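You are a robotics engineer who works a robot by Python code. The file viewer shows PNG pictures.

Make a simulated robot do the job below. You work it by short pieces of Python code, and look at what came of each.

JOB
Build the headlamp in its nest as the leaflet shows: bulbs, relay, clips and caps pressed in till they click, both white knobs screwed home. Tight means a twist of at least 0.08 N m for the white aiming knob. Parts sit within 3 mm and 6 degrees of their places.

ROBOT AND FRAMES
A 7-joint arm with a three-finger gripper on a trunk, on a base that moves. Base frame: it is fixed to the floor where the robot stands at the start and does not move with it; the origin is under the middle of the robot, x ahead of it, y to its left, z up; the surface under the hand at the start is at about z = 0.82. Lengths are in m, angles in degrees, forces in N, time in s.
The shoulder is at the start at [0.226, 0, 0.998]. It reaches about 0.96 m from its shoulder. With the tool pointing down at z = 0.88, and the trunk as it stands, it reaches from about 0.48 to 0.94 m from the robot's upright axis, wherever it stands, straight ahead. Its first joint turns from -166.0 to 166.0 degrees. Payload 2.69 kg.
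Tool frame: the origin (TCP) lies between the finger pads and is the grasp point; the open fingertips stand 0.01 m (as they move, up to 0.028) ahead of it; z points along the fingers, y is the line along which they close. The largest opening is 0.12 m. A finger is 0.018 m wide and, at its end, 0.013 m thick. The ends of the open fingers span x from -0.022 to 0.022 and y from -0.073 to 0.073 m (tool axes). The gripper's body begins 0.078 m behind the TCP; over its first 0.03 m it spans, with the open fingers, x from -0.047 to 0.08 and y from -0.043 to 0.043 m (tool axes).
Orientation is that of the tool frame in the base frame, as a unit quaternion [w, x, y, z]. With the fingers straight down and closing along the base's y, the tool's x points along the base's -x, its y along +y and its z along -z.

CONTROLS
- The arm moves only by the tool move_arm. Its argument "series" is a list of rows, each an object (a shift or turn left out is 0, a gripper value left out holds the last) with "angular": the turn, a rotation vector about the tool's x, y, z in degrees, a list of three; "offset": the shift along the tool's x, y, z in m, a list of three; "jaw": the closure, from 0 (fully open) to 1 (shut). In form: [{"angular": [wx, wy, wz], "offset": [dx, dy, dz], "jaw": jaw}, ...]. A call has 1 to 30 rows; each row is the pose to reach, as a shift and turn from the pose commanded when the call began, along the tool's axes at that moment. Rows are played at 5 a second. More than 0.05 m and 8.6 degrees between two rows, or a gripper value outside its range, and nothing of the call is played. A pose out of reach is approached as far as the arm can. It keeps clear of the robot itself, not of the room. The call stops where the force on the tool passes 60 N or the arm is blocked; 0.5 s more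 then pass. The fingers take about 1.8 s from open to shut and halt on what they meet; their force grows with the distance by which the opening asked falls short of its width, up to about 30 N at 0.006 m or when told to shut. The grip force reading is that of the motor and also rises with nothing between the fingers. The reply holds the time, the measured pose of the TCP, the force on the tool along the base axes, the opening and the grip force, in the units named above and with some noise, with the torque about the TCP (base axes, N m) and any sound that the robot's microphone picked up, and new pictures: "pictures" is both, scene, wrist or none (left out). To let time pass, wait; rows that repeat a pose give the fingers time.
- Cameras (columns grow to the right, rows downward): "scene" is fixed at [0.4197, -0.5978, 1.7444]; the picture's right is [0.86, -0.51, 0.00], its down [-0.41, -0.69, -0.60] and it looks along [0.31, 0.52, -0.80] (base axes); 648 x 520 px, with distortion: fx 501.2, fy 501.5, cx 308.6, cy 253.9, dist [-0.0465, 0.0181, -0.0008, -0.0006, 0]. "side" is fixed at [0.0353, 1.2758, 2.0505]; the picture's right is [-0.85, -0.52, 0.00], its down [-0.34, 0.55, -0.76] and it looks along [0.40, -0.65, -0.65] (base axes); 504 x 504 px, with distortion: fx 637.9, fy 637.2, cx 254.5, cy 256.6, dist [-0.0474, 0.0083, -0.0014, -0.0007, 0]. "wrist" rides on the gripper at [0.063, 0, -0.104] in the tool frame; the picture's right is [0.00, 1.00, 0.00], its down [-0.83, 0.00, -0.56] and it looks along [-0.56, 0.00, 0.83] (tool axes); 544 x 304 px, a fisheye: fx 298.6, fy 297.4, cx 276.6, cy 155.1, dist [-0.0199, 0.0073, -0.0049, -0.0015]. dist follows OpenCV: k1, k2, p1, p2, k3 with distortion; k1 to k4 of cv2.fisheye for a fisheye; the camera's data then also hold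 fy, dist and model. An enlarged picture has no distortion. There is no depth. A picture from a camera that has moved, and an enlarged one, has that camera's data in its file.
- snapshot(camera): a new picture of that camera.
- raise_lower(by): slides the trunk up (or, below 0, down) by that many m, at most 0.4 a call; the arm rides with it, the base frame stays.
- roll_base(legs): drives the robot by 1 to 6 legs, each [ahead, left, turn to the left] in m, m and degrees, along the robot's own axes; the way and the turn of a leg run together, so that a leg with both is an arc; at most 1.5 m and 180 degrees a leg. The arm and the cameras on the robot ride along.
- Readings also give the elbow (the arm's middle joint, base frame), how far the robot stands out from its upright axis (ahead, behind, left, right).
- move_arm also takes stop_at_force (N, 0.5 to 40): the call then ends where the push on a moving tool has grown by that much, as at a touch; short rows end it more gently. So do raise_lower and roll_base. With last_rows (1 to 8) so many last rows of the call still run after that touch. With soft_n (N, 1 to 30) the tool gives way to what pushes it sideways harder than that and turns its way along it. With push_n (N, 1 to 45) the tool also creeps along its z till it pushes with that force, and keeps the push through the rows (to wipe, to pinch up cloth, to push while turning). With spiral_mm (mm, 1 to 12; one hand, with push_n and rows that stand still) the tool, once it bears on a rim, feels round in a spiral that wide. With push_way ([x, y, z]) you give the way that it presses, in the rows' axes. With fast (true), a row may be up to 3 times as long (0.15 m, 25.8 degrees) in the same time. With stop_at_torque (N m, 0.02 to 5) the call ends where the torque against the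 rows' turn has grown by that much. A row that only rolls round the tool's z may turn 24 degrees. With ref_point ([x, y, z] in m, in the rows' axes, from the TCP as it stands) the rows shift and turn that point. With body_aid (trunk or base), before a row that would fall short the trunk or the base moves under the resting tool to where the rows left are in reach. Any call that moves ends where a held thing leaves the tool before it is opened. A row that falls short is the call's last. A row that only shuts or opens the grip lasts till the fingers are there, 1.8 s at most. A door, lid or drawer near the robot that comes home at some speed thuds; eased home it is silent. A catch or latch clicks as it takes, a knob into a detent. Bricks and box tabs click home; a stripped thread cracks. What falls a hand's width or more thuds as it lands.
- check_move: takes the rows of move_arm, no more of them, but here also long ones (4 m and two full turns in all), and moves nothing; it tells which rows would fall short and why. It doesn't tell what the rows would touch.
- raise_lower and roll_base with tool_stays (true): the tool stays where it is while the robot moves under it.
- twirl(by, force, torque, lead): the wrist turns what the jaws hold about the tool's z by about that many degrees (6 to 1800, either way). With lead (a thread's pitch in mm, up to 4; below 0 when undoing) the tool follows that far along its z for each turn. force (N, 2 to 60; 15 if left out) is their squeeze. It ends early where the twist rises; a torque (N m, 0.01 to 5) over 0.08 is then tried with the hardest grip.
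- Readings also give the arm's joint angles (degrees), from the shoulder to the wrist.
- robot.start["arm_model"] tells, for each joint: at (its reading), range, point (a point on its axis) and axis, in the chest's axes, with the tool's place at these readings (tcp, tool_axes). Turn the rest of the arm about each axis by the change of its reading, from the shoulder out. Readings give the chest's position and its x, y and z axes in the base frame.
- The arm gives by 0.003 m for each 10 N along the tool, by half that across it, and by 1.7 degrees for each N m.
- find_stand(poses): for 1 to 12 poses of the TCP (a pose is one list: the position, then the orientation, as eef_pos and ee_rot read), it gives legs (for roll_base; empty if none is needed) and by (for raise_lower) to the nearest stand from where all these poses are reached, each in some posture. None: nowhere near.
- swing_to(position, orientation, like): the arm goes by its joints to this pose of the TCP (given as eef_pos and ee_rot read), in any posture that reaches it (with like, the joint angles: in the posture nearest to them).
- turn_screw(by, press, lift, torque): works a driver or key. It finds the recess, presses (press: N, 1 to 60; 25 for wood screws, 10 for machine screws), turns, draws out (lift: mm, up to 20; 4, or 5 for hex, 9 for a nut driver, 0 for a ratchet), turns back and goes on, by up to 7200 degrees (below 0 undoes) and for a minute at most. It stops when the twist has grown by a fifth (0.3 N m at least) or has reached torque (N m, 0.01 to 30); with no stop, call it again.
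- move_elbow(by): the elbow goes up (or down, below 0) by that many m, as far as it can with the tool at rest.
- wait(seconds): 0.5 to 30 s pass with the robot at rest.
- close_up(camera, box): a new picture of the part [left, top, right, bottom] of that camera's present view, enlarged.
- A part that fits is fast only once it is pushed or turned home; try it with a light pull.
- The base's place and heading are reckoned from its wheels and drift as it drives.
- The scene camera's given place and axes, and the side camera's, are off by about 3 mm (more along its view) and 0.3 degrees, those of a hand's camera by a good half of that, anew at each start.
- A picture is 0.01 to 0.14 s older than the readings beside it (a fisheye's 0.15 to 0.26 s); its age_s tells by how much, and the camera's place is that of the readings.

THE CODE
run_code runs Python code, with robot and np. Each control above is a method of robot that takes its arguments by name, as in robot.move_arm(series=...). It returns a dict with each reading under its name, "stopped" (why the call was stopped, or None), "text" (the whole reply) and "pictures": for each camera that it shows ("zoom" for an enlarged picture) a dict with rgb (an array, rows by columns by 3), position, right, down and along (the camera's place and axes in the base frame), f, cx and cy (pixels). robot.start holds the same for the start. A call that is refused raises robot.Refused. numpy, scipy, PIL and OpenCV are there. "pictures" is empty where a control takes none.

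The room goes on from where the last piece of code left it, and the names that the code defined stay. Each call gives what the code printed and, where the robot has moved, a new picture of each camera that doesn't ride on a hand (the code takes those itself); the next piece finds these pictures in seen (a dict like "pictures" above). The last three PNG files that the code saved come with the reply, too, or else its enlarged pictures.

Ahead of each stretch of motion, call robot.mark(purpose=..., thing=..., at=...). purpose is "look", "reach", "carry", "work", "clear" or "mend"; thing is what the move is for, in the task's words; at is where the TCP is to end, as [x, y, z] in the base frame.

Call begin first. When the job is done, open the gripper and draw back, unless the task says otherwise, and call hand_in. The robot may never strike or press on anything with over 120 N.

Request:
begin()

```text
The code runs in /workdir/runs/start0.
t: 0.0
eef_pos: [0.5642, 0.1096, 1.1364]
ee_rot: [0.0, -0.001, 1.0, 0.001]
force: [0.4, -0.2, -1.0]
ft_torque: [-0.02, -0.01, 0.0]
gripper_width: 0.1202
grasp_force: 0.0
joint angles: [44.6, 120.2, -52.6, 100.5, -49.4, 115.1, -104.3]
elbow: [0.4596, -0.194, 1.1975]
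trunk travel left (down, up): [-0.575, 0.038]
robot x, y, heading: [0.001, 0.0005, -0.0]
stands out: [0.61, 0.306, 0.306, 0.306]
chest position: [0.1258, -0.0003, 0.9976]
chest axes: [[1.0, 0.0, 0.0], [0.0, 1.0, 0.0], [0.0, 0.0, 1.0]]
at 0 s; pictures: scene, side
```

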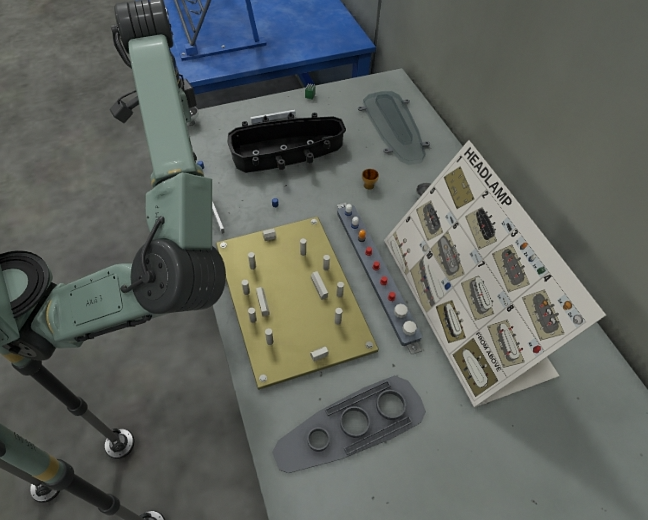

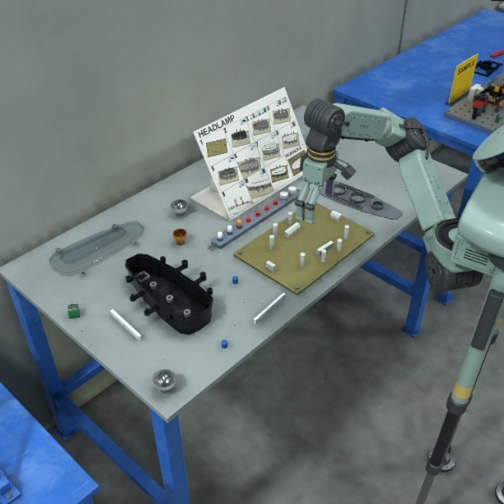

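```python
print(robot.start.keys())
print(robot.start['arm_model'])
from PIL import Image
r=robot.close_up(camera='scene',box=[380,130,610,410])
print(r['text'])
print(r['pictures'].keys(), {k:(v if k!='rgb' else v.shape) for k,v in r['pictures']['zoom'].items()})
Image.fromarray(r['pictures']['zoom']['rgb']).save('leaf.png')
```

```text
dict_keys(['stopped', 'text', 't', 'eef_pos', 'ee_rot', 'force', 'ft_torque', 'gripper_width', 'grasp_force', 'joint angles', 'elbow', 'trunk travel left (down, up)', 'robot x, y, heading', 'stands out', 'chest position', 'chest axes', 'pictures', 'arm_model'])
{'at': [44.63, 120.17, -52.6, 100.5, -49.38, 115.08, -104.3], 'range': [[-164.0, 164.0], [-66.0, 124.0], [-147.0, 147.0], [2.0, 147.0], [-164.0, 164.0], [-115.0, 115.0], [-172.0, 172.0]], 'point': [[0.1, 0.0, 0.1], [0.1, 0.0, 0.0], [0.1664, -0.0656, 0.0543], [0.3335, -0.1911, 0.1995], [0.3827, -0.1061, 0.2692], [0.4373, 0.1087, 0.3731], [0.4374, 0.1087, 0.3031]], 'axis': [[0.0, 0.0, -1.0], [-0.7025, -0.7117, 0.0], [0.6152, -0.6074, 0.5026], [-0.7108, -0.1517, 0.6868], [0.223, 0.8775, 0.4247], [-0.9691, 0.2466, -0.0007], [0.0008, 0.0006, -1.0]], 'slides': [False, False, False, False, False, False, False], 'tcp': [0.4375, 0.1088, 0.1377], 'tool_axes': [[-1.0, -0.0003, -0.0008], [-0.0003, 1.0, 0.0006], [0.0008, 0.0006, -1.0]]}
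1.82 times; it has an f, cx and cy of its own
dict_keys(['zoom']) {'position': array([ 0.4197, -0.5978,  1.7444]), 'right': array([ 0.8601, -0.5101,  0.    ]), 'down': array([-0.4082, -0.6883, -0.5997]), 'along': array([ 0.3059,  0.5158, -0.8002]), 'f': 913.8, 'cx': 7.2, 'cy': 229.2, 'age_s': 0.106, 'rgb': (520, 648, 3)}
at 0 s; pictures: leaf.png
```

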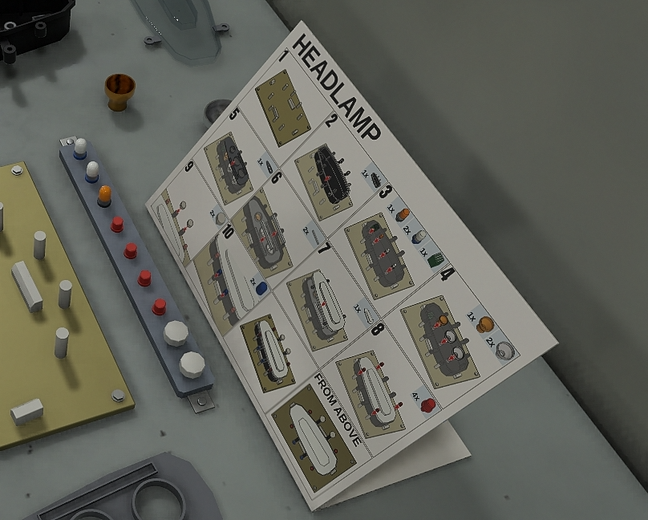

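```python
import cv2
def proj(cam,P):
    P=np.atleast_2d(np.array(P,float))-cam['position']
    x=P@cam['right'];y=P@cam['down'];z=P@cam['along']
    a=x/z;b=y/z
    f=cam['f'];fy=cam.get('fy',f)
    if 'dist' in cam:
        d=cam['dist']
        if len(d)==4:
            r=np.hypot(a,b);th=np.arctan2(np.hypot(x,y),z)
            thd=th*(1+d[0]*th**2+d[1]*th**4+d[2]*th**6+d[3]*th**8)
            rr=np.maximum(np.hypot(x,y),1e-12)
            a=thd*x/rr;b=thd*y/rr
        else:
            r2=a*a+b*b;k=1+d[0]*r2+d[1]*r2**2+d[4]*r2**3
            a,b=a*k+2*d[2]*a*b+d[3]*(r2+2*a*a), b*k+d[2]*(r2+2*b*b)+2*d[3]*a*b
    return np.stack([f*a+cam['cx'],fy*b+cam['cy']],-1)
def ray(cam,uv):
    uv=np.atleast_2d(np.array(uv,float))
    f=cam['f'];fy=cam.get('fy',f)
    K=np.array([[f,0,cam['cx']],[0,fy,cam['cy']],[0,0,1]])
    if 'dist' in cam:
        d=np.array(cam['dist'],float)
        if len(d)==4: n=cv2.fisheye.undistortPoints(uv[:,None,:],K,d)[:,0]
        else: n=cv2.undistortPoints(uv[:,None,:],K,d)[:,0]
    else: n=np.stack([(uv[:,0]-cam['cx'])/f,(uv[:,1]-cam['cy'])/fy],-1)
    D=n[:,:1]*cam['right']+n[:,1:]*cam['down']+cam['along']
    return D/np.linalg.norm(D,axis=1,keepdims=True)
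def hit(cam,uv,z):
    D=ray(cam,uv);t=(z-cam['position'][2])/D[:,2]
    return (cam['position']+D*t[:,None]).squeeze()
def tri(*obs):
    A=np.zeros((3,3));b=np.zeros(3)
    for cam,uv in obs:
        d=ray(cam,uv)[0];M=np.eye(3)-np.outer(d,d);A+=M;b+=M@cam['position']
    p=np.linalg.solve(A,b)
    err=[np.linalg.norm(np.cross(p-c['position'],ray(c,uv)[0])) for c,uv in obs]
    return p.round(4),np.round(err,4)
def zoom(camn,box,name=None):
    z=robot.close_up(camera=camn,box=[float(x) for x in box])['pictures']['zoom']
    if name: Image.fromarray(z['rgb']).save(name)
    return z
S=robot.start['pictures']
print({k:(v if k!='rgb' else v.shape) for k,v in S['scene'].items()})
print({k:(v if k!='rgb' else v.shape) for k,v in S['side'].items()})
z1=zoom('side',[190,80,320,225],'l1.png')
z2=zoom('scene',[430,170,538,257],'l2.png')
z3=zoom('scene',[490,220,598,307],'l3.png')
```

```text
{'position': array([ 0.4197, -0.5978,  1.7444]), 'right': array([ 0.8601, -0.5101,  0.    ]), 'down': array([-0.4082, -0.6883, -0.5997]), 'along': array([ 0.3059,  0.5158, -0.8002]), 'f': 501.2, 'cx': 308.6, 'cy': 253.9, 'fy': 501.5, 'dist': array([-0.0465,  0.0181, -0.0008, -0.0006,  0.    ]), 'model': 'radial', 'age_s': 0.106, 'rgb': (520, 648, 3)}
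{'position': array([0.0353, 1.2758, 2.0505]), 'right': array([-0.8542, -0.5199,  0.    ]), 'down': array([-0.3369,  0.5535, -0.7616]), 'along': array([ 0.396 , -0.6506, -0.648 ]), 'f': 637.9, 'cx': 254.5, 'cy': 256.6, 'fy': 637.2, 'dist': array([-0.0474,  0.0083, -0.0014, -0.0007,  0.    ]), 'model': 'radial', 'age_s': 0.088, 'rgb': (504, 504, 3)}
at 0 s; pictures: l1.png, l2.png, l3.png
```

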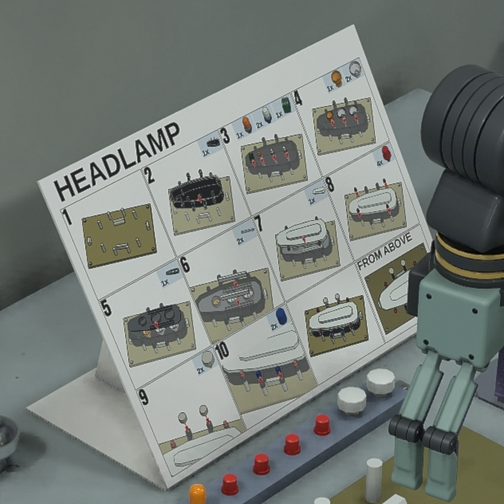

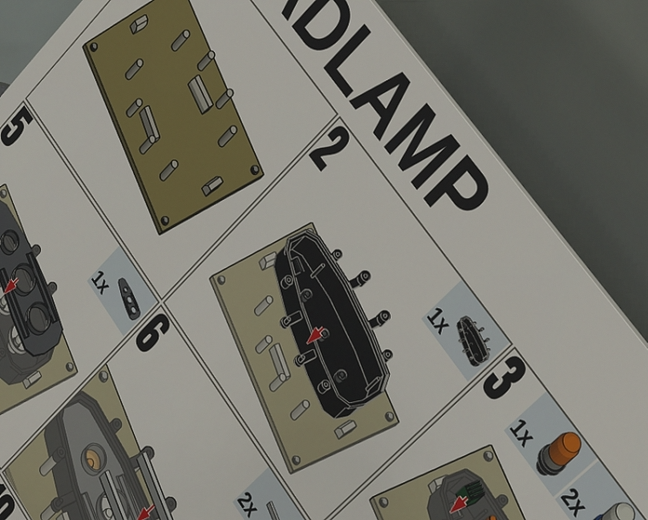

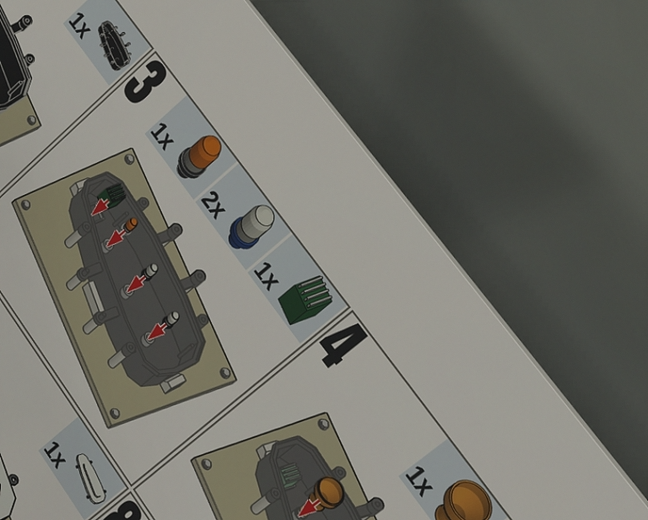

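```python
sc,sd=S['scene'],S['side']
zl=r['pictures']['zoom']
TL=tri((zl,(302,20)),(z1,(39,181)));TR=tri((zl,(559,343)),(z1,(354,25)));BL=tri((zl,(146,205)),(z1,(164,489)))
print(TL,TR,BL)
TL,TR,BL=TL[0],TR[0],BL[0]
def ortho(camn,O,U,V,W,H,cam0=None,tile=None):
    # picture of plane O+u*U+v*V, u,v in 0..1
    cam0=cam0 or S[camn]
    uu,vv=np.meshgrid((np.arange(W)+.5)/W,(np.arange(H)+.5)/H)
    P=O+uu.reshape(-1,1)*U+vv.reshape(-1,1)*V
    c=proj(cam0,[O,O+U,O+V,O+U+V])
    hh,ww=cam0['rgb'].shape[:2]
    box=[max(0,c[:,0].min()-2),max(0,c[:,1].min()-2),min(ww,c[:,0].max()+2),min(hh,c[:,1].max()+2)]
    z=zoom(camn,box)
    m=proj(z,P).astype(np.float32).reshape(H,W,2)
    return cv2.remap(z['rgb'],m[...,0],m[...,1],cv2.INTER_CUBIC)
U=TR-TL;V=BL-TL
print(np.linalg.norm(U),np.linalg.norm(V))
def leaf(camn,u0,u1,v0,v1,W=800):
    H=int(W*(v1-v0)*np.linalg.norm(V)/((u1-u0)*np.linalg.norm(U)))
    return ortho(camn,TL+u0*U+v0*V,U*(u1-u0),V*(v1-v0),W,H)
for i,(v0,v1) in enumerate([(0.11,0.42),(0.40,0.71),(0.69,1.0)]):
    ims=[leaf('scene',u0,u0+0.26,v0,v1,500) for u0 in (0.01,0.25,0.49,0.73)]
    im=np.vstack([np.hstack(ims[:2]),np.hstack(ims[2:])])
    im=np.clip(im*1.5,0,255).astype(np.uint8)
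    Image.fromarray(im).save(f'row{i}.png')
```

```text
(array([ 1.0874, -0.0949,  1.0879]), array([0.0018, 0.0018])) (array([ 1.0009, -0.5062,  1.0871]), array([0.0005, 0.0005])) (array([ 0.9432, -0.0632,  0.8257]), array([0.0004, 0.0004]))
0.42029820366021076 0.30091090043399893
at 0 s; pictures: row0.png, row1.png, row2.png
```

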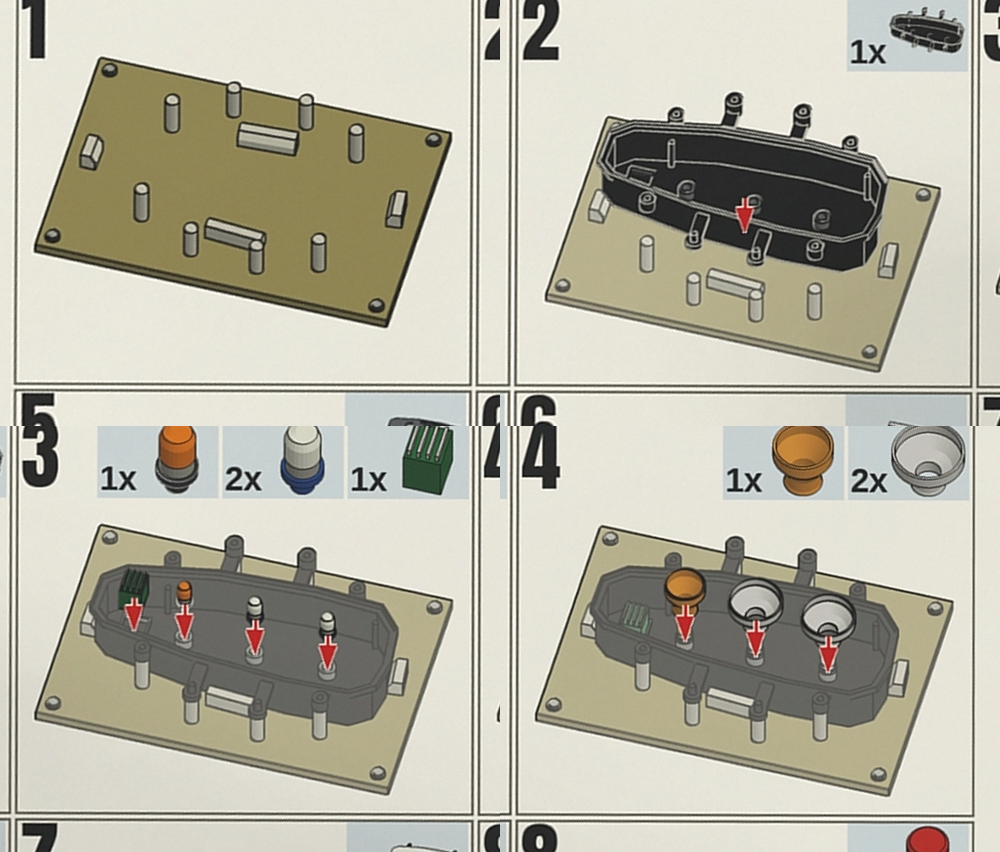

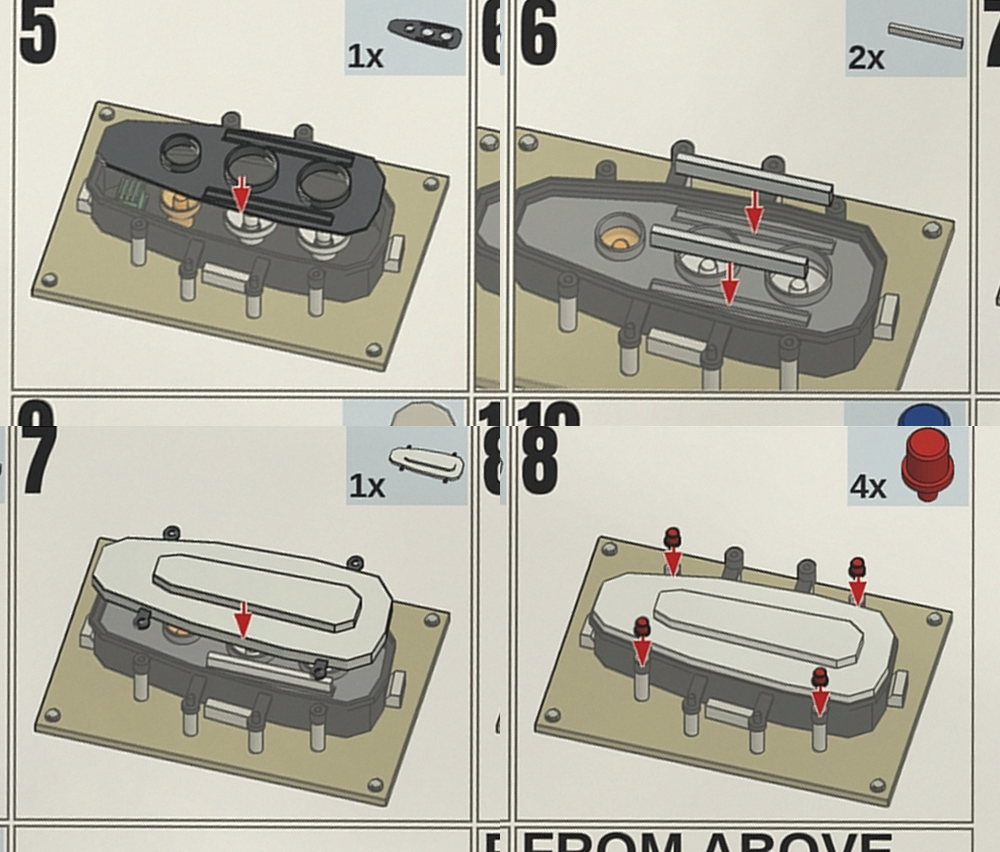

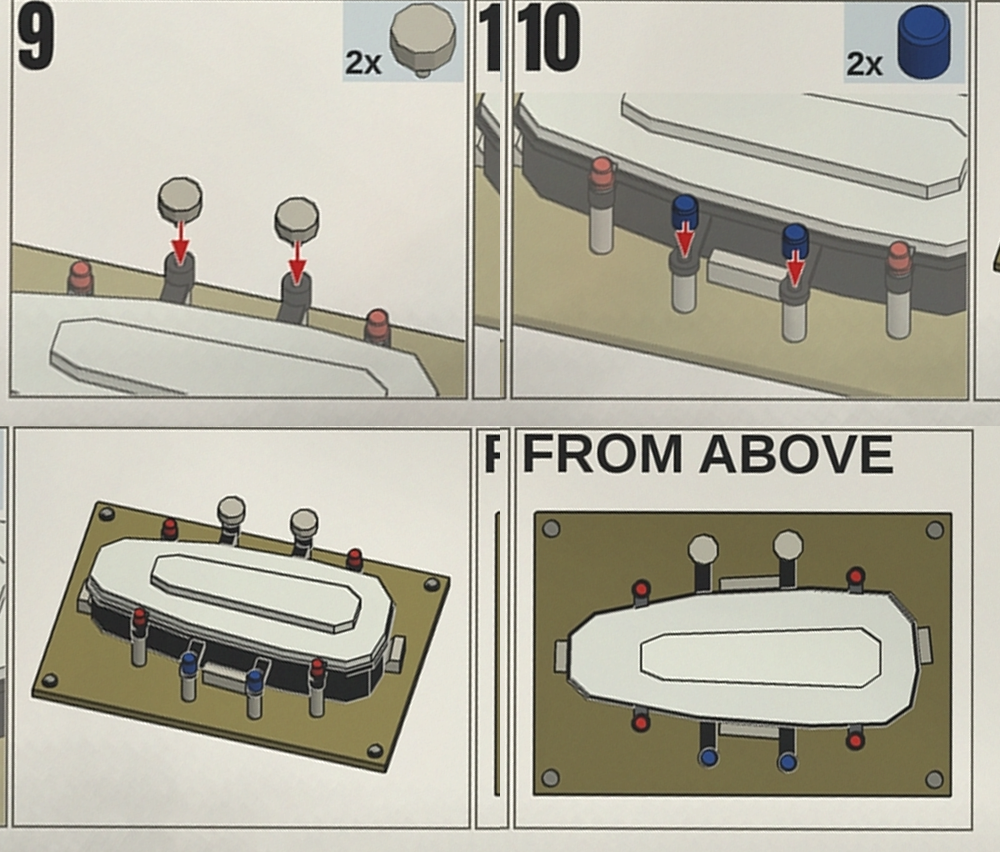

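```python
za=zoom('scene',[205,205,400,395],'a.png')
zb=zoom('scene',[220,85,360,195],'b.png')
zc=zoom('side',[105,240,235,350],'c.png')
```

```text
at 0 s; pictures: a.png, b.png, c.png
```

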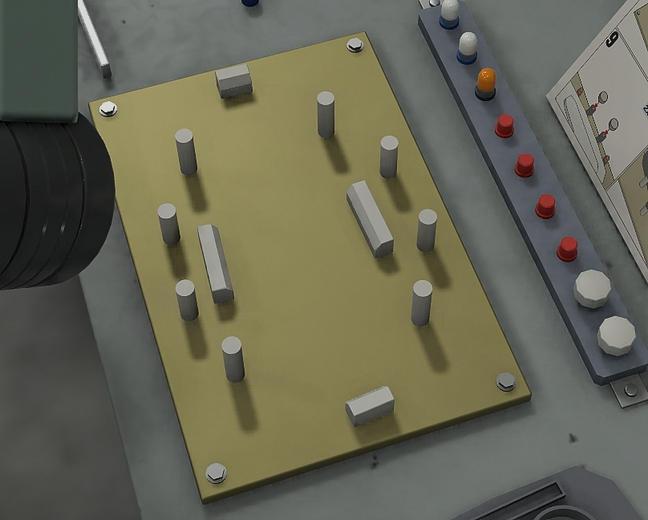

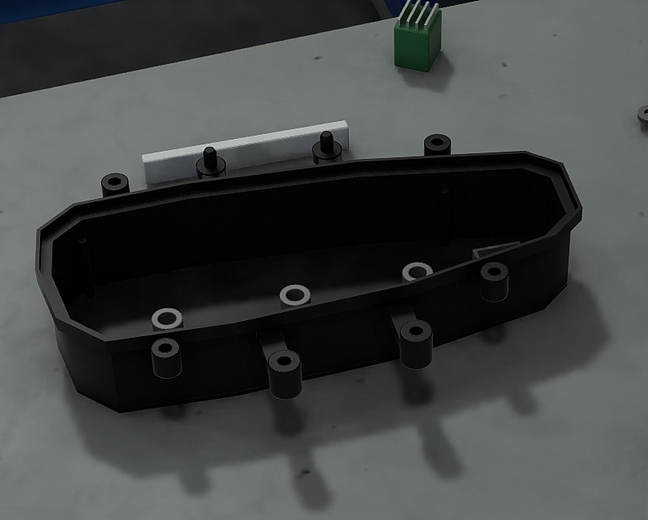

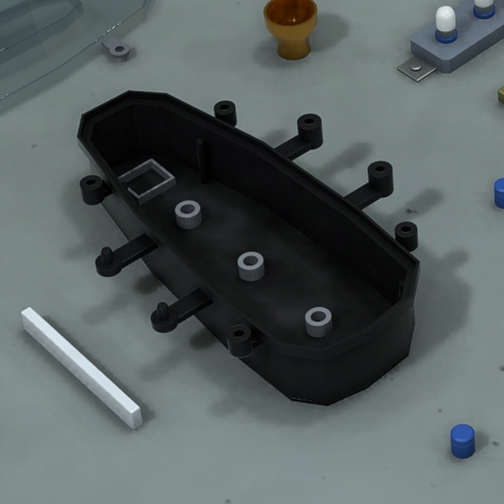

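```python
zd=zoom('side',[225,190,380,310],'d.png')
ze=zoom('side',[35,190,205,330],'e.png')
zf=zoom('scene',[260,355,440,490],'f.png')
```

```text
at 0 s; pictures: d.png, e.png, f.png
```

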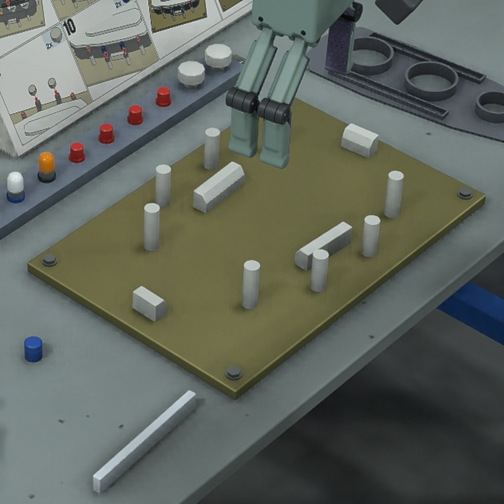

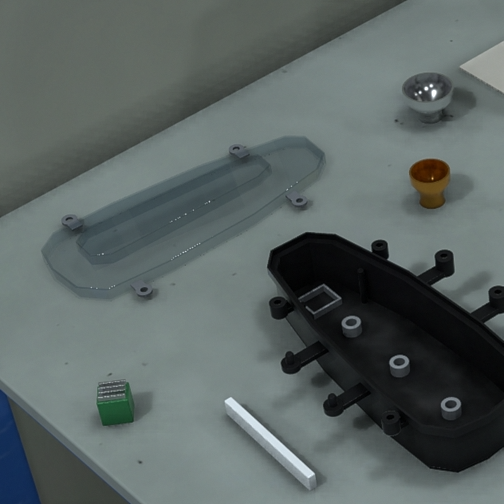

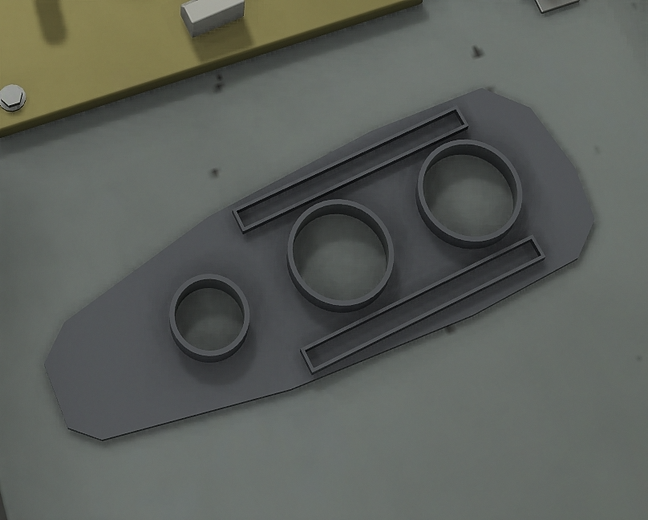

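```python
w0=robot.snapshot(camera='wrist')
print(w0['text'])
W0=w0['pictures']['wrist']
print({k:(v if k!='rgb' else v.shape) for k,v in W0.items()})
Image.fromarray(W0['rgb']).resize((1088,608),Image.LANCZOS).save('w0.png')
# ortho top views
def top(camn,x0,x1,y0,y1,z,ppm=1000):
    # image: up=+x, right=-y
    W=int((y1-y0)*ppm);H=int((x1-x0)*ppm)
    return ortho(camn,np.array([x1,y1,z]),np.array([0,y0-y1,0]),np.array([x0-x1,0,0]),W,H)
def grid(im,x0,x1,y0,y1,step=0.1):
    im=np.ascontiguousarray(im);H,W=im.shape[:2]
    for x in np.arange(np.ceil(x0/step)*step,x1,step):
        v=int((x1-x)/(x1-x0)*H);cv2.line(im,(0,v),(W,v),(255,255,0),1);cv2.putText(im,f'{x:.2f}',(2,v-2),0,0.4,(255,255,0))
    for y in np.arange(np.ceil(y0/step)*step,y1,step):
        u=int((y1-y)/(y1-y0)*W);cv2.line(im,(u,0),(u,H),(255,255,0),1);cv2.putText(im,f'{y:.2f}',(u+2,12),0,0.4,(255,255,0))
    return im
b=(0.35,1.25,-0.65,0.75)
Image.fromarray(grid(top('scene',*b,0.82,800),*b)).save('t1.png')
Image.fromarray(grid(top('side',*b,0.82,800),*b)).save('t2.png')
```

```text
taken
{'position': array([0.4993, 0.1082, 1.2406]), 'right': array([-5.2e-03,  1.0e+00,  9.0e-04]), 'down': array([0.8294, 0.0038, 0.5587]), 'along': array([ 0.5587,  0.0037, -0.8294]), 'f': 298.6, 'cx': 276.6, 'cy': 155.1, 'fy': 297.4, 'dist': array([-0.0199,  0.0073, -0.0049, -0.0015]), 'model': 'fisheye', 'age_s': 0.174, 'rgb': (304, 544, 3)}
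at 0 s; pictures: w0.png, t1.png, t2.png
```

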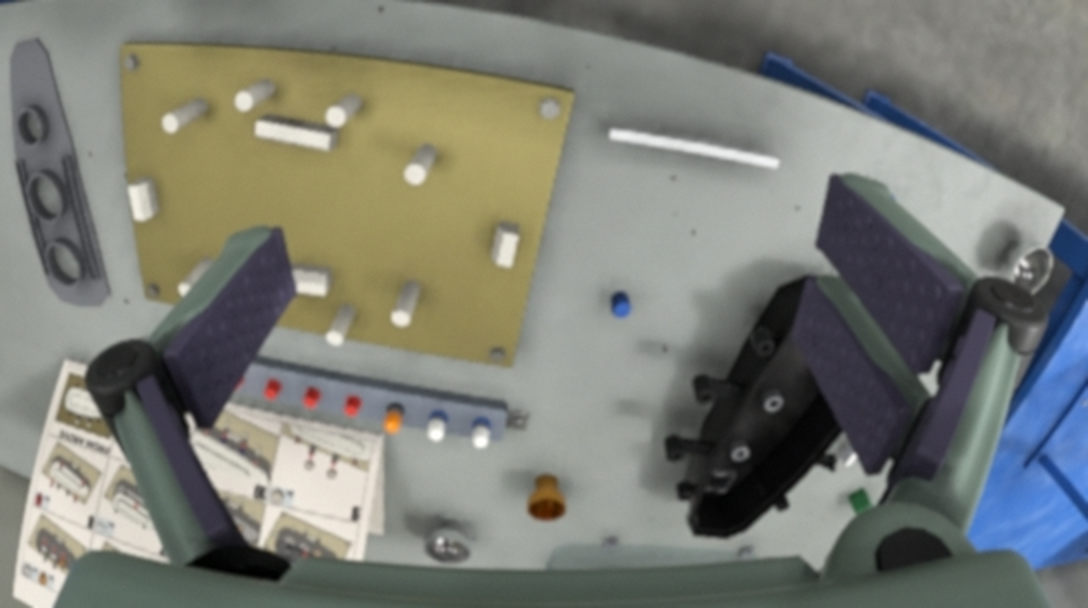

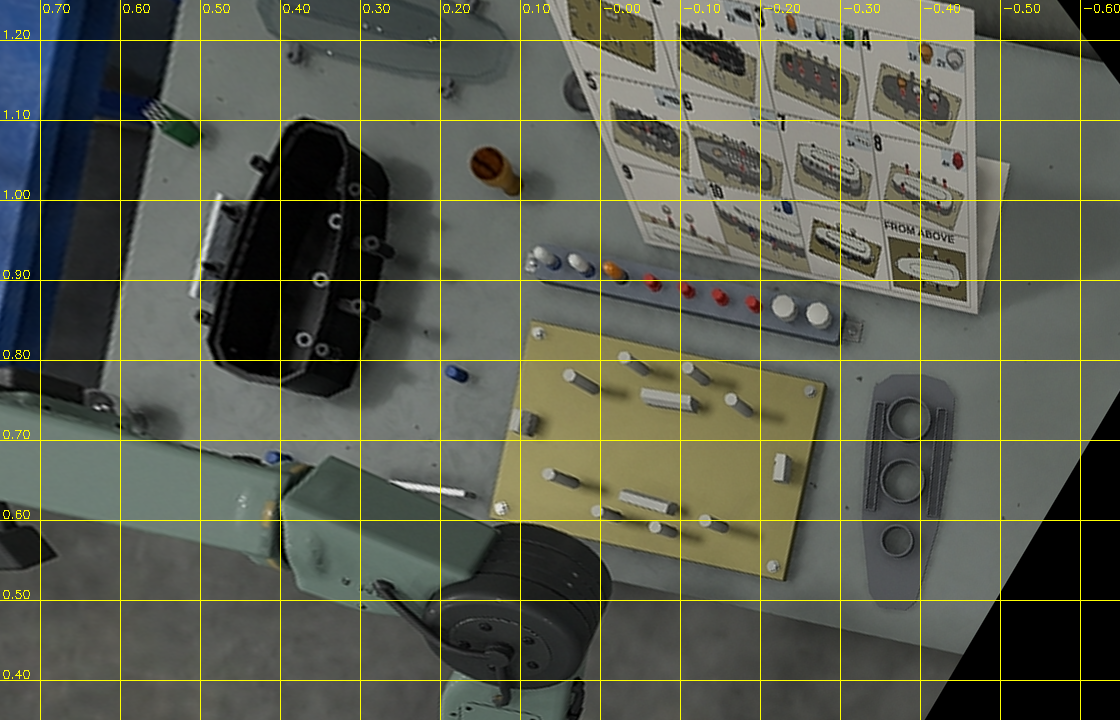

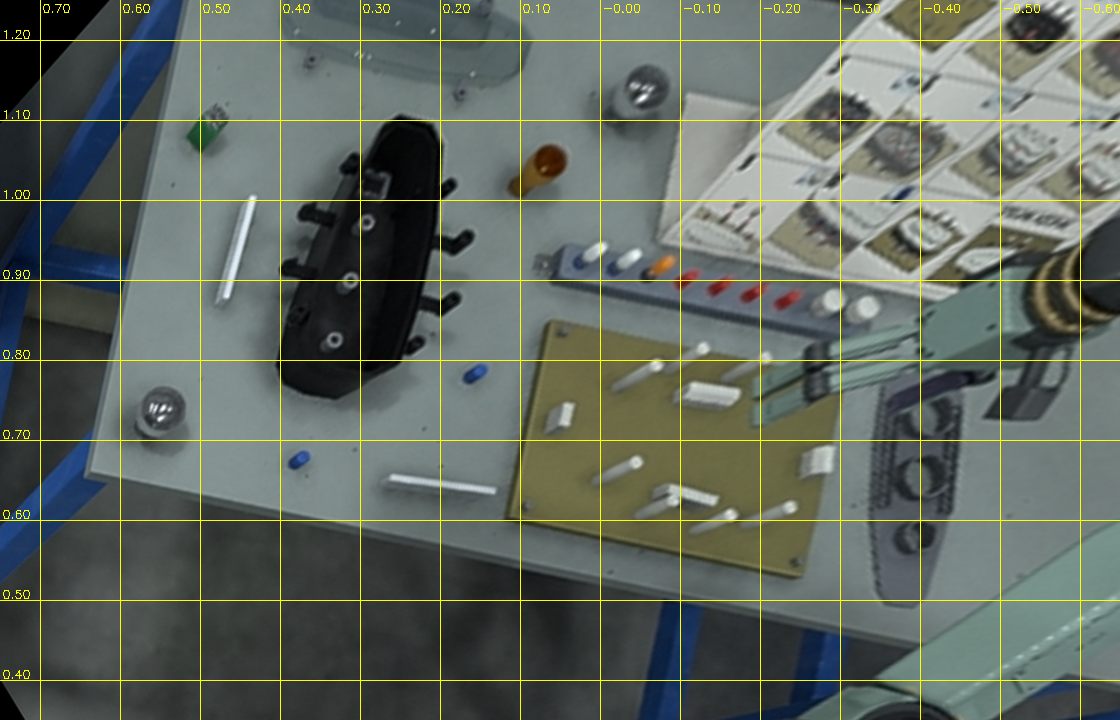

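```python
for i in range(4):
    w=robot.snapshot(camera='wrist');c=w['pictures']['wrist'];print(list(w.keys()),c['position'],c['right'],c['along'])
z=zoom('wrist',[200,100,300,160]);print({k:(v if k!='rgb' else v.shape) for k,v in z.items()})
def zat(camn,P,mag=6,name=None,cam0=None):
    cam0=cam0 or (S[camn] if camn!='wrist' else robot.snapshot(camera='wrist')['pictures']['wrist'])
    u,v=proj(cam0,P)[0];h,w=cam0['rgb'].shape[:2]
    hw,hh=w/mag/2,h/mag/2
    u=np.clip(u,hw,w-hw);v=np.clip(v,hh,h-hh)
    return zoom(camn,[u-hw,v-hh,u+hw,v+hh],name)
def save(name,*ims,gain=1,cols=None,gamma=1):
    ims=[i['rgb'] if isinstance(i,dict) else i for i in ims]
    cols=cols or len(ims)
    H=max(i.shape[0] for i in ims);W=max(i.shape[1] for i in ims)
    rows=-(-len(ims)//cols)
    out=np.zeros((rows*H,cols*W,3),np.uint8)
    for k,i in enumerate(ims):
        out[k//cols*H:k//cols*H+i.shape[0],k%cols*W:k%cols*W+i.shape[1]]=i
    out=np.clip(255*(out/255.*gain)**gamma,0,255).astype(np.uint8)
    Image.fromarray(out).save(name)
A1=zat('scene',[0.9,0.0,0.84]);A2=zat('side',[0.9,0.0,0.84])
B1=zat('scene',[0.86,-0.21,0.84]);B2=zat('side',[0.86,-0.21,0.84])
save('a.png',A1,A2);save('b.png',B1,B2)
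save('c.png',zoom('scene',[0,240,240,520]),zoom('side',[350,180,504,504]))
```

```text
['stopped', 'text', 'taken', 'pictures'] [0.4993 0.1082 1.2406] [-5.2e-03  1.0e+00  9.0e-04] [ 0.5587  0.0037 -0.8294]
['stopped', 'text', 'taken', 'pictures'] [0.4993 0.1082 1.2406] [-5.2e-03  1.0e+00  9.0e-04] [ 0.5587  0.0037 -0.8294]
['stopped', 'text', 'taken', 'pictures'] [0.4993 0.1082 1.2406] [-5.2e-03  1.0e+00  9.0e-04] [ 0.5587  0.0037 -0.8294]
['stopped', 'text', 'taken', 'pictures'] [0.4993 0.1082 1.2406] [-5.2e-03  1.0e+00  9.0e-04] [ 0.5587  0.0037 -0.8294]
{'position': array([0.4993, 0.1082, 1.2406]), 'right': array([-5.2e-03,  1.0e+00,  9.0e-04]), 'down': array([0.8294, 0.0038, 0.5587]), 'along': array([ 0.5587,  0.0037, -0.8294]), 'f': 1575.2, 'cx': 418.5, 'cy': 409.7, 'age_s': 0.174, 'rgb': (544, 544, 3)}
at 0 s; pictures: a.png, b.png, c.png
```

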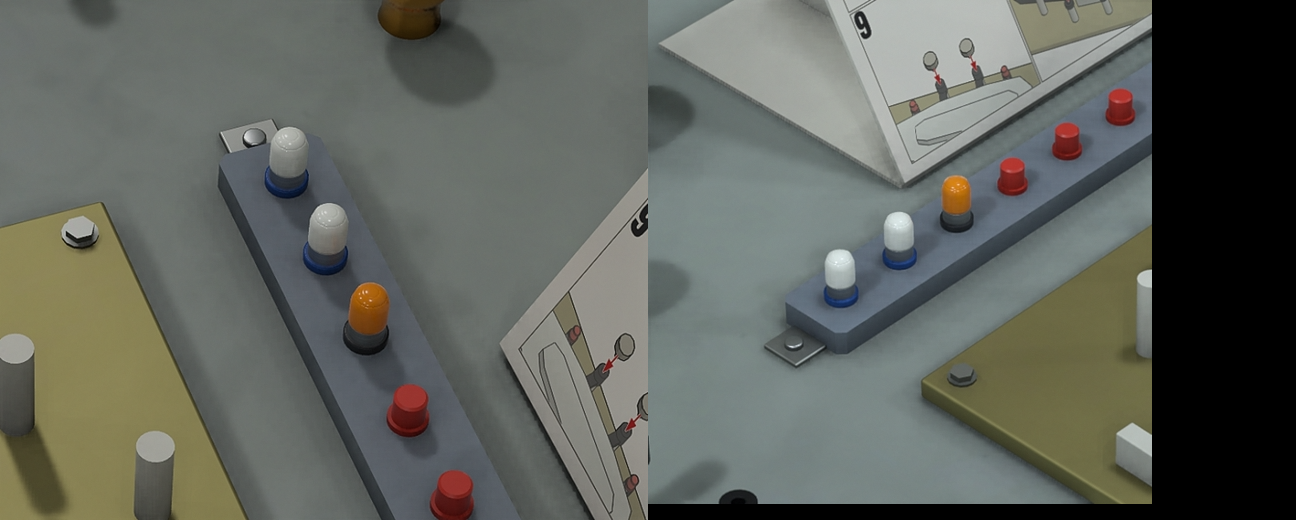

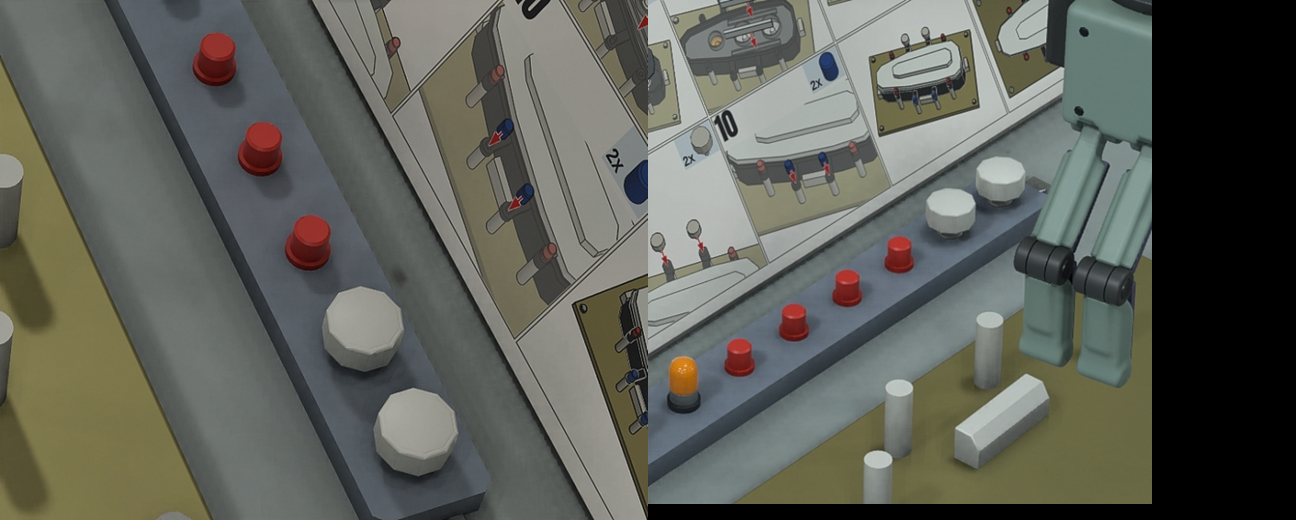

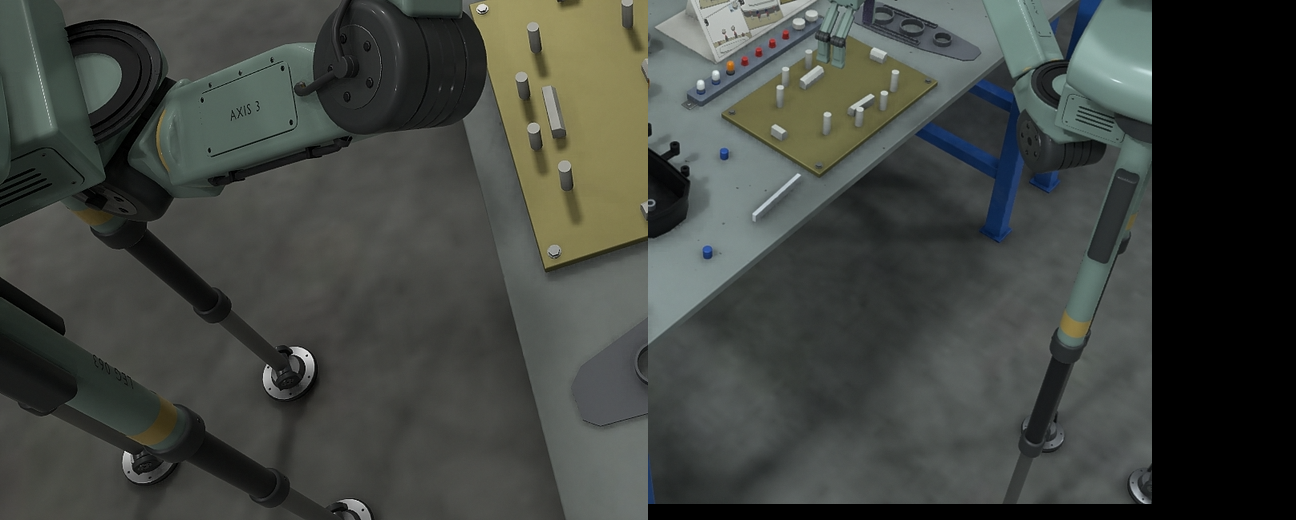

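```python
from scipy.ndimage import map_coordinates, gaussian_filter
from scipy.optimize import least_squares, minimize
from scipy.spatial.transform import Rotation as Rot
def patch(cam,P,half,n=200,ang=0):
    P=np.array(P,float);g=(np.arange(n)+.5)/n*2*half-half
    uu,vv=np.meshgrid(g,g);ca,sa=np.cos(np.radians(ang)),np.sin(np.radians(ang))
    ex=np.array([ca,sa,0]);ey=np.array([-sa,ca,0])
    Q=P-vv.reshape(-1,1)*ex-uu.reshape(-1,1)*ey
    m=proj(cam,Q).astype(np.float32).reshape(n,n,2)
    return cv2.remap(cam['rgb'],m[...,0],m[...,1],cv2.INTER_CUBIC)
def fitc(cam,P,r,search=0.004,freer=0.001,sign=0,arc=None,sig=0.8):
    P=np.array(P,float);img=gaussian_filter(cam['rgb'].astype(np.float32),(sig,sig,0))
    img=np.sqrt(np.maximum(img,0))*16
    th=np.linspace(0,2*np.pi,90,endpoint=False) if arc is None else np.radians(np.linspace(arc[0],arc[1],70))
    E=np.stack([np.cos(th),np.sin(th),0*th],-1)
    px=np.linalg.norm(P-cam['position'])/cam['f'];d=max(px*0.8,0.00012)
    def score(X):
        X=np.atleast_2d(X)
        C=np.concatenate([X[:,:2],np.full((len(X),1),P[2])],1)[:,None,:]
        out=[]
        for s in (-1,1):
            m=proj(cam,(C+E[None]*(X[:,2][:,None,None]+s*d)).reshape(-1,3))
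            out.append(np.stack([map_coordinates(img[...,c],[m[:,1],m[:,0]],order=1,mode='nearest') for c in range(3)],-1))
        g=(out[0]-out[1]).reshape(len(X),len(th),3)
        v=np.linalg.norm(g,axis=-1) if sign==0 else np.maximum(0,sign*g.sum(-1))
        return np.sqrt(v+0.5).mean(1)
    st=max(d,search/14);g=np.arange(-search,search+1e-9,st);rs=[r] if freer==0 else np.arange(r-freer,r+freer+1e-9,max(st,freer/4))
    X=np.array([[P[0]+a,P[1]+b,c] for a in g for b in g for c in rs]);x=X[np.argmax(score(X))]
    if freer==0:
        o=minimize(lambda y:-score(np.r_[x[:2]+y*1e-3,r])[0],np.zeros(2),method='Nelder-Mead',options=dict(initial_simplex=np.vstack([np.zeros(2),np.eye(2)*0.2]),xatol=0.005,fatol=1e-4));x=np.r_[x[:2]+o.x*1e-3,r]
    else:
        o=minimize(lambda y:-score(x+y*1e-3)[0],np.zeros(3),method='Nelder-Mead',options=dict(initial_simplex=np.vstack([np.zeros(3),np.eye(3)*0.2]),xatol=0.005,fatol=1e-4));x=x+o.x*1e-3
    C=np.r_[x[:2],P[2]]
    half=x[2]*1.9;im=patch(cam,C,half,160).copy()
    for t in np.linspace(0,2*np.pi,24,endpoint=False):
        im[int(80+80/1.9*np.cos(t)),int(80+80/1.9*np.sin(t))]=(255,0,255)
    im[79:81,79:81]=(255,0,255)
    return dict(C=C,r=x[2],s=-o.fun,im=im,dir=(C-cam['position'])/np.linalg.norm(C-cam['position']),o=cam['position'].copy())
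def lab(im,t):
    im=im.copy();cv2.putText(im,t,(2,12),0,0.42,(255,255,0));return im
# nest posts: picks in za (scene) and zd (side)
pk={'nFL':((326,97),(152,207)),'nK1':((389,142),(163,169)),'nK2':((428,215),(212,132)),
'nNL':((184,135),(252,264)),'nC1':((168,210),(320,254)),'nC2':((186,286),(372,219)),'nNR':((232,344),(396,175)),
'bFL':((355,44),(49,259)),'bNL':((108,107),(234,372)),'bNR':((216,472),(465,193))}
P0={}
for k,(a,b) in pk.items():
    p,e=tri((za,a),(zd,b));P0[k]=p;print(k,p,e)
P0['nFR']=hit(za,(422,287),P0['nFL'][2]);P0['bFR']=hit(za,(506,381),P0['bFL'][2]);print(P0['nFR'],P0['bFR'])
OBS={};ims=[]
for k in ['nFL','nK1','nK2','nFR','nNL','nC1','nC2','nNR']:
    for cn in ['scene','side','wrist']:
        if k=='nFR' and cn!='scene':continue
        if k=='nK2' and cn=='wrist':continue
        z=zat(cn,P0[k],6 if cn!='wrist' else 5)
        f=fitc(z,P0[k],0.0068,search=0.006,sign=1)
        OBS[k,cn]=f;ims.append(lab(f['im'],k+' '+cn));print(k,cn,f['C'].round(4),round(f['r'],5),round(f['s'],2))
save('a.png',*ims,cols=7)
```

```text
nFL [ 0.7566 -0.0046  0.8811] [0.0017 0.0017]
nK1 [ 0.7793 -0.0651  0.8754] [0.0012 0.0012]
nK2 [ 0.7681 -0.1391  0.8757] [0.0012 0.0012]
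nNL [0.641  0.0196 0.8813] [0.0015 0.0015]
nC1 [ 0.6002 -0.0325  0.8732] [0.0016 0.0016]
nC2 [ 0.5816 -0.1001  0.8743] [0.0015 0.0015]
nNR [ 0.5873 -0.1627  0.8808] [0.0012 0.0012]
bFL [0.825  0.063  0.8381] [0.0016 0.0016]
bNL [0.6095 0.1087 0.8388] [0.0023 0.0023]
bNR [ 0.5394 -0.224   0.8378] [0.0008 0.0008]
[ 0.72939956 -0.19206055  0.8811    ] [ 0.75480018 -0.26976911  0.8381    ]
nFL scene [ 0.7575 -0.0045  0.8811] 0.00699 8.23
nFL side [ 0.7542 -0.003   0.8811] 0.00707 9.43
nFL wrist [ 0.7499 -0.0044  0.8811] 0.00702 8.51
nK1 scene [ 0.7804 -0.0651  0.8754] 0.00699 8.41
nK1 side [ 0.7777 -0.0649  0.8754] 0.00706 7.98
nK1 wrist [ 0.7735 -0.0654  0.8754] 0.00703 7.9
nK2 scene [ 0.7685 -0.1397  0.8757] 0.00701 8.4
nK2 side [ 0.7664 -0.1389  0.8757] 0.00705 7.26
nFR scene [ 0.7294 -0.1928  0.8811] 0.00699 8.82
nNL scene [0.6421 0.0197 0.8813] 0.00697 7.62
nNL side [0.639  0.0213 0.8813] 0.00707 9.04
nNL wrist [0.6351 0.0195 0.8813] 0.00699 8.6
nC1 scene [ 0.6004 -0.0318  0.8732] 0.00697 8.08
nC1 side [ 0.5977 -0.0323  0.8732] 0.00704 8.27
nC1 wrist [ 0.5943 -0.0333  0.8732] 0.00703 9.21
nC2 scene [ 0.5816 -0.1002  0.8743] 0.00699 8.98
nC2 side [ 0.5793 -0.0989  0.8743] 0.00708 9.5
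nC2 wrist [ 0.576  -0.1003  0.8743] 0.00703 9.41
nNR scene [ 0.5878 -0.1627  0.8808] 0.00697 8.5
nNR side [ 0.586  -0.1622  0.8808] 0.00707 9.08
nNR wrist [ 0.5826 -0.1629  0.8808] 0.00706 9.69
at 0 s; pictures: a.png
```

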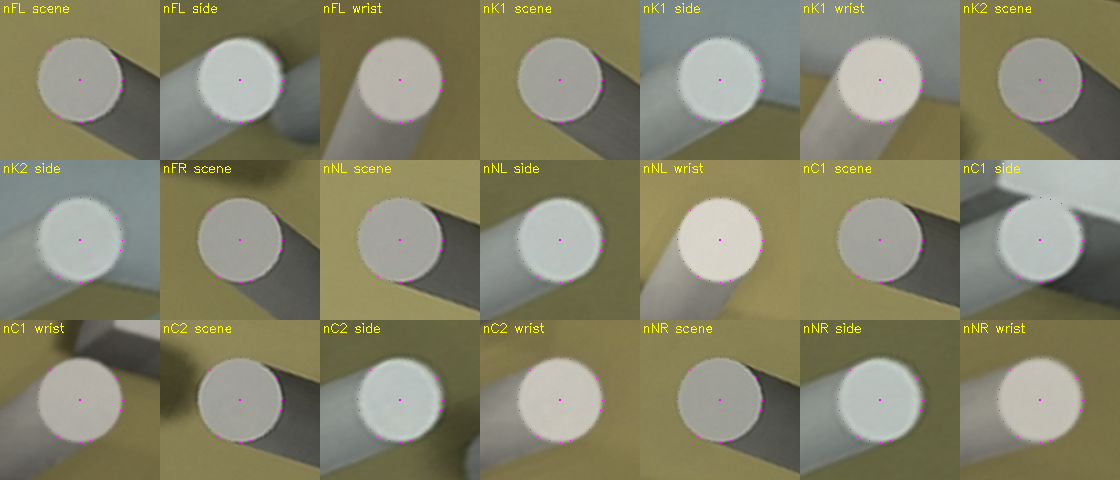

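```python
pk={'hFL':((494,271),(225,107)),'hK1':((416,330),(310,121)),'hK2':((285,360),(380,168)),'hFR':((165,347),(406,229)),
'hNL':((437,143),(92,183)),'hC1':((327,133),(107,250)),'hC2':((210,150),(162,306)),'hNR':((115,181),(239,332)),
's0':((417,271),(188,208)),'s1':((295,294),(250,260)),'s2':((167,318),(318,315))}
for k,(a,b) in pk.items():
    p,e=tri((zb,a),(zc,b));P0[k]=p;print(k,p,e)
pk={'wb0':((289,137),(840-648,256)),'wb1':((329,214),(899-648,219)),'ab':((370,293),(957-648,183)),'cl0':((410,396),(1013-648,165)),'cl1':((455,483),(1067-648,131))}
for k,(a,b) in pk.items():
    p,e=tri((A1,a),(A2,b));P0[k]=p;print(k,p,e)
pk={'cl1':((217,45),(794-648,311)),'cl2':((263,134),(847-648,277)),'cl3':((312,228),(899-648,243)),'kn0':((363,321),(951-648,203)),'kn1':((416,424),(1001-648,170))}
for k,(a,b) in pk.items():
    p,e=tri((B1,a),(B2,b));P0[k]=p;print(k,p,e)
C1=zat('scene',[1.05,0.08,0.84]);C2=zat('side',[1.05,0.06,0.84])
save('a.png',C1,C2)
D1=zat('scene',[1.2,0.26,0.83],4);D2=zat('side',[1.2,0.26,0.83],4)
save('b.png',D1,D2)
E1=zat('scene',[1.0,0.48,0.83]);E2=zat('side',[1.0,0.48,0.83])
save('c.png',E1,E2)
```

```text
hFL [0.97   0.2414 0.8835] [0.0026 0.0026]
hK1 [0.9077 0.222  0.8836] [0.0026 0.0026]
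hK2 [0.8348 0.2378 0.8836] [0.0024 0.0024]
hFR [0.7836 0.2802 0.8835] [0.0026 0.0026]
hNL [1.0009 0.355  0.8826] [0.0031 0.0031]
hC1 [0.9513 0.3998 0.8791] [0.0037 0.0037]
hC2 [0.885  0.4225 0.8783] [0.0033 0.0033]
hNR [0.822  0.4193 0.8839] [0.0029 0.0029]
s0 [0.9587 0.3066 0.8402] [0.0028 0.0028]
s1 [0.8878 0.3263 0.8397] [0.0026 0.0026]
s2 [0.8144 0.3459 0.8399] [0.0025 0.0025]
wb0 [0.9091 0.043  0.864 ] [0.0018 0.0018]
wb1 [0.9005 0.0018 0.8636] [0.0017 0.0017]
ab [ 0.8916 -0.039   0.8636] [0.0019 0.0019]
cl0 [ 0.8831 -0.0802  0.8518] [0.0015 0.0015]
cl1 [ 0.8748 -0.1212  0.851 ] [0.0014 0.0014]
cl1 [ 0.8746 -0.1211  0.8516] [0.0013 0.0013]
cl2 [ 0.866  -0.1619  0.8517] [0.0012 0.0012]
cl3 [ 0.8575 -0.2033  0.8518] [0.001 0.001]
kn0 [ 0.8483 -0.2446  0.8566] [0.0006 0.0006]
kn1 [ 0.8395 -0.2858  0.8572] [0.0003 0.0003]
at 0 s; pictures: a.png, b.png, c.png
```

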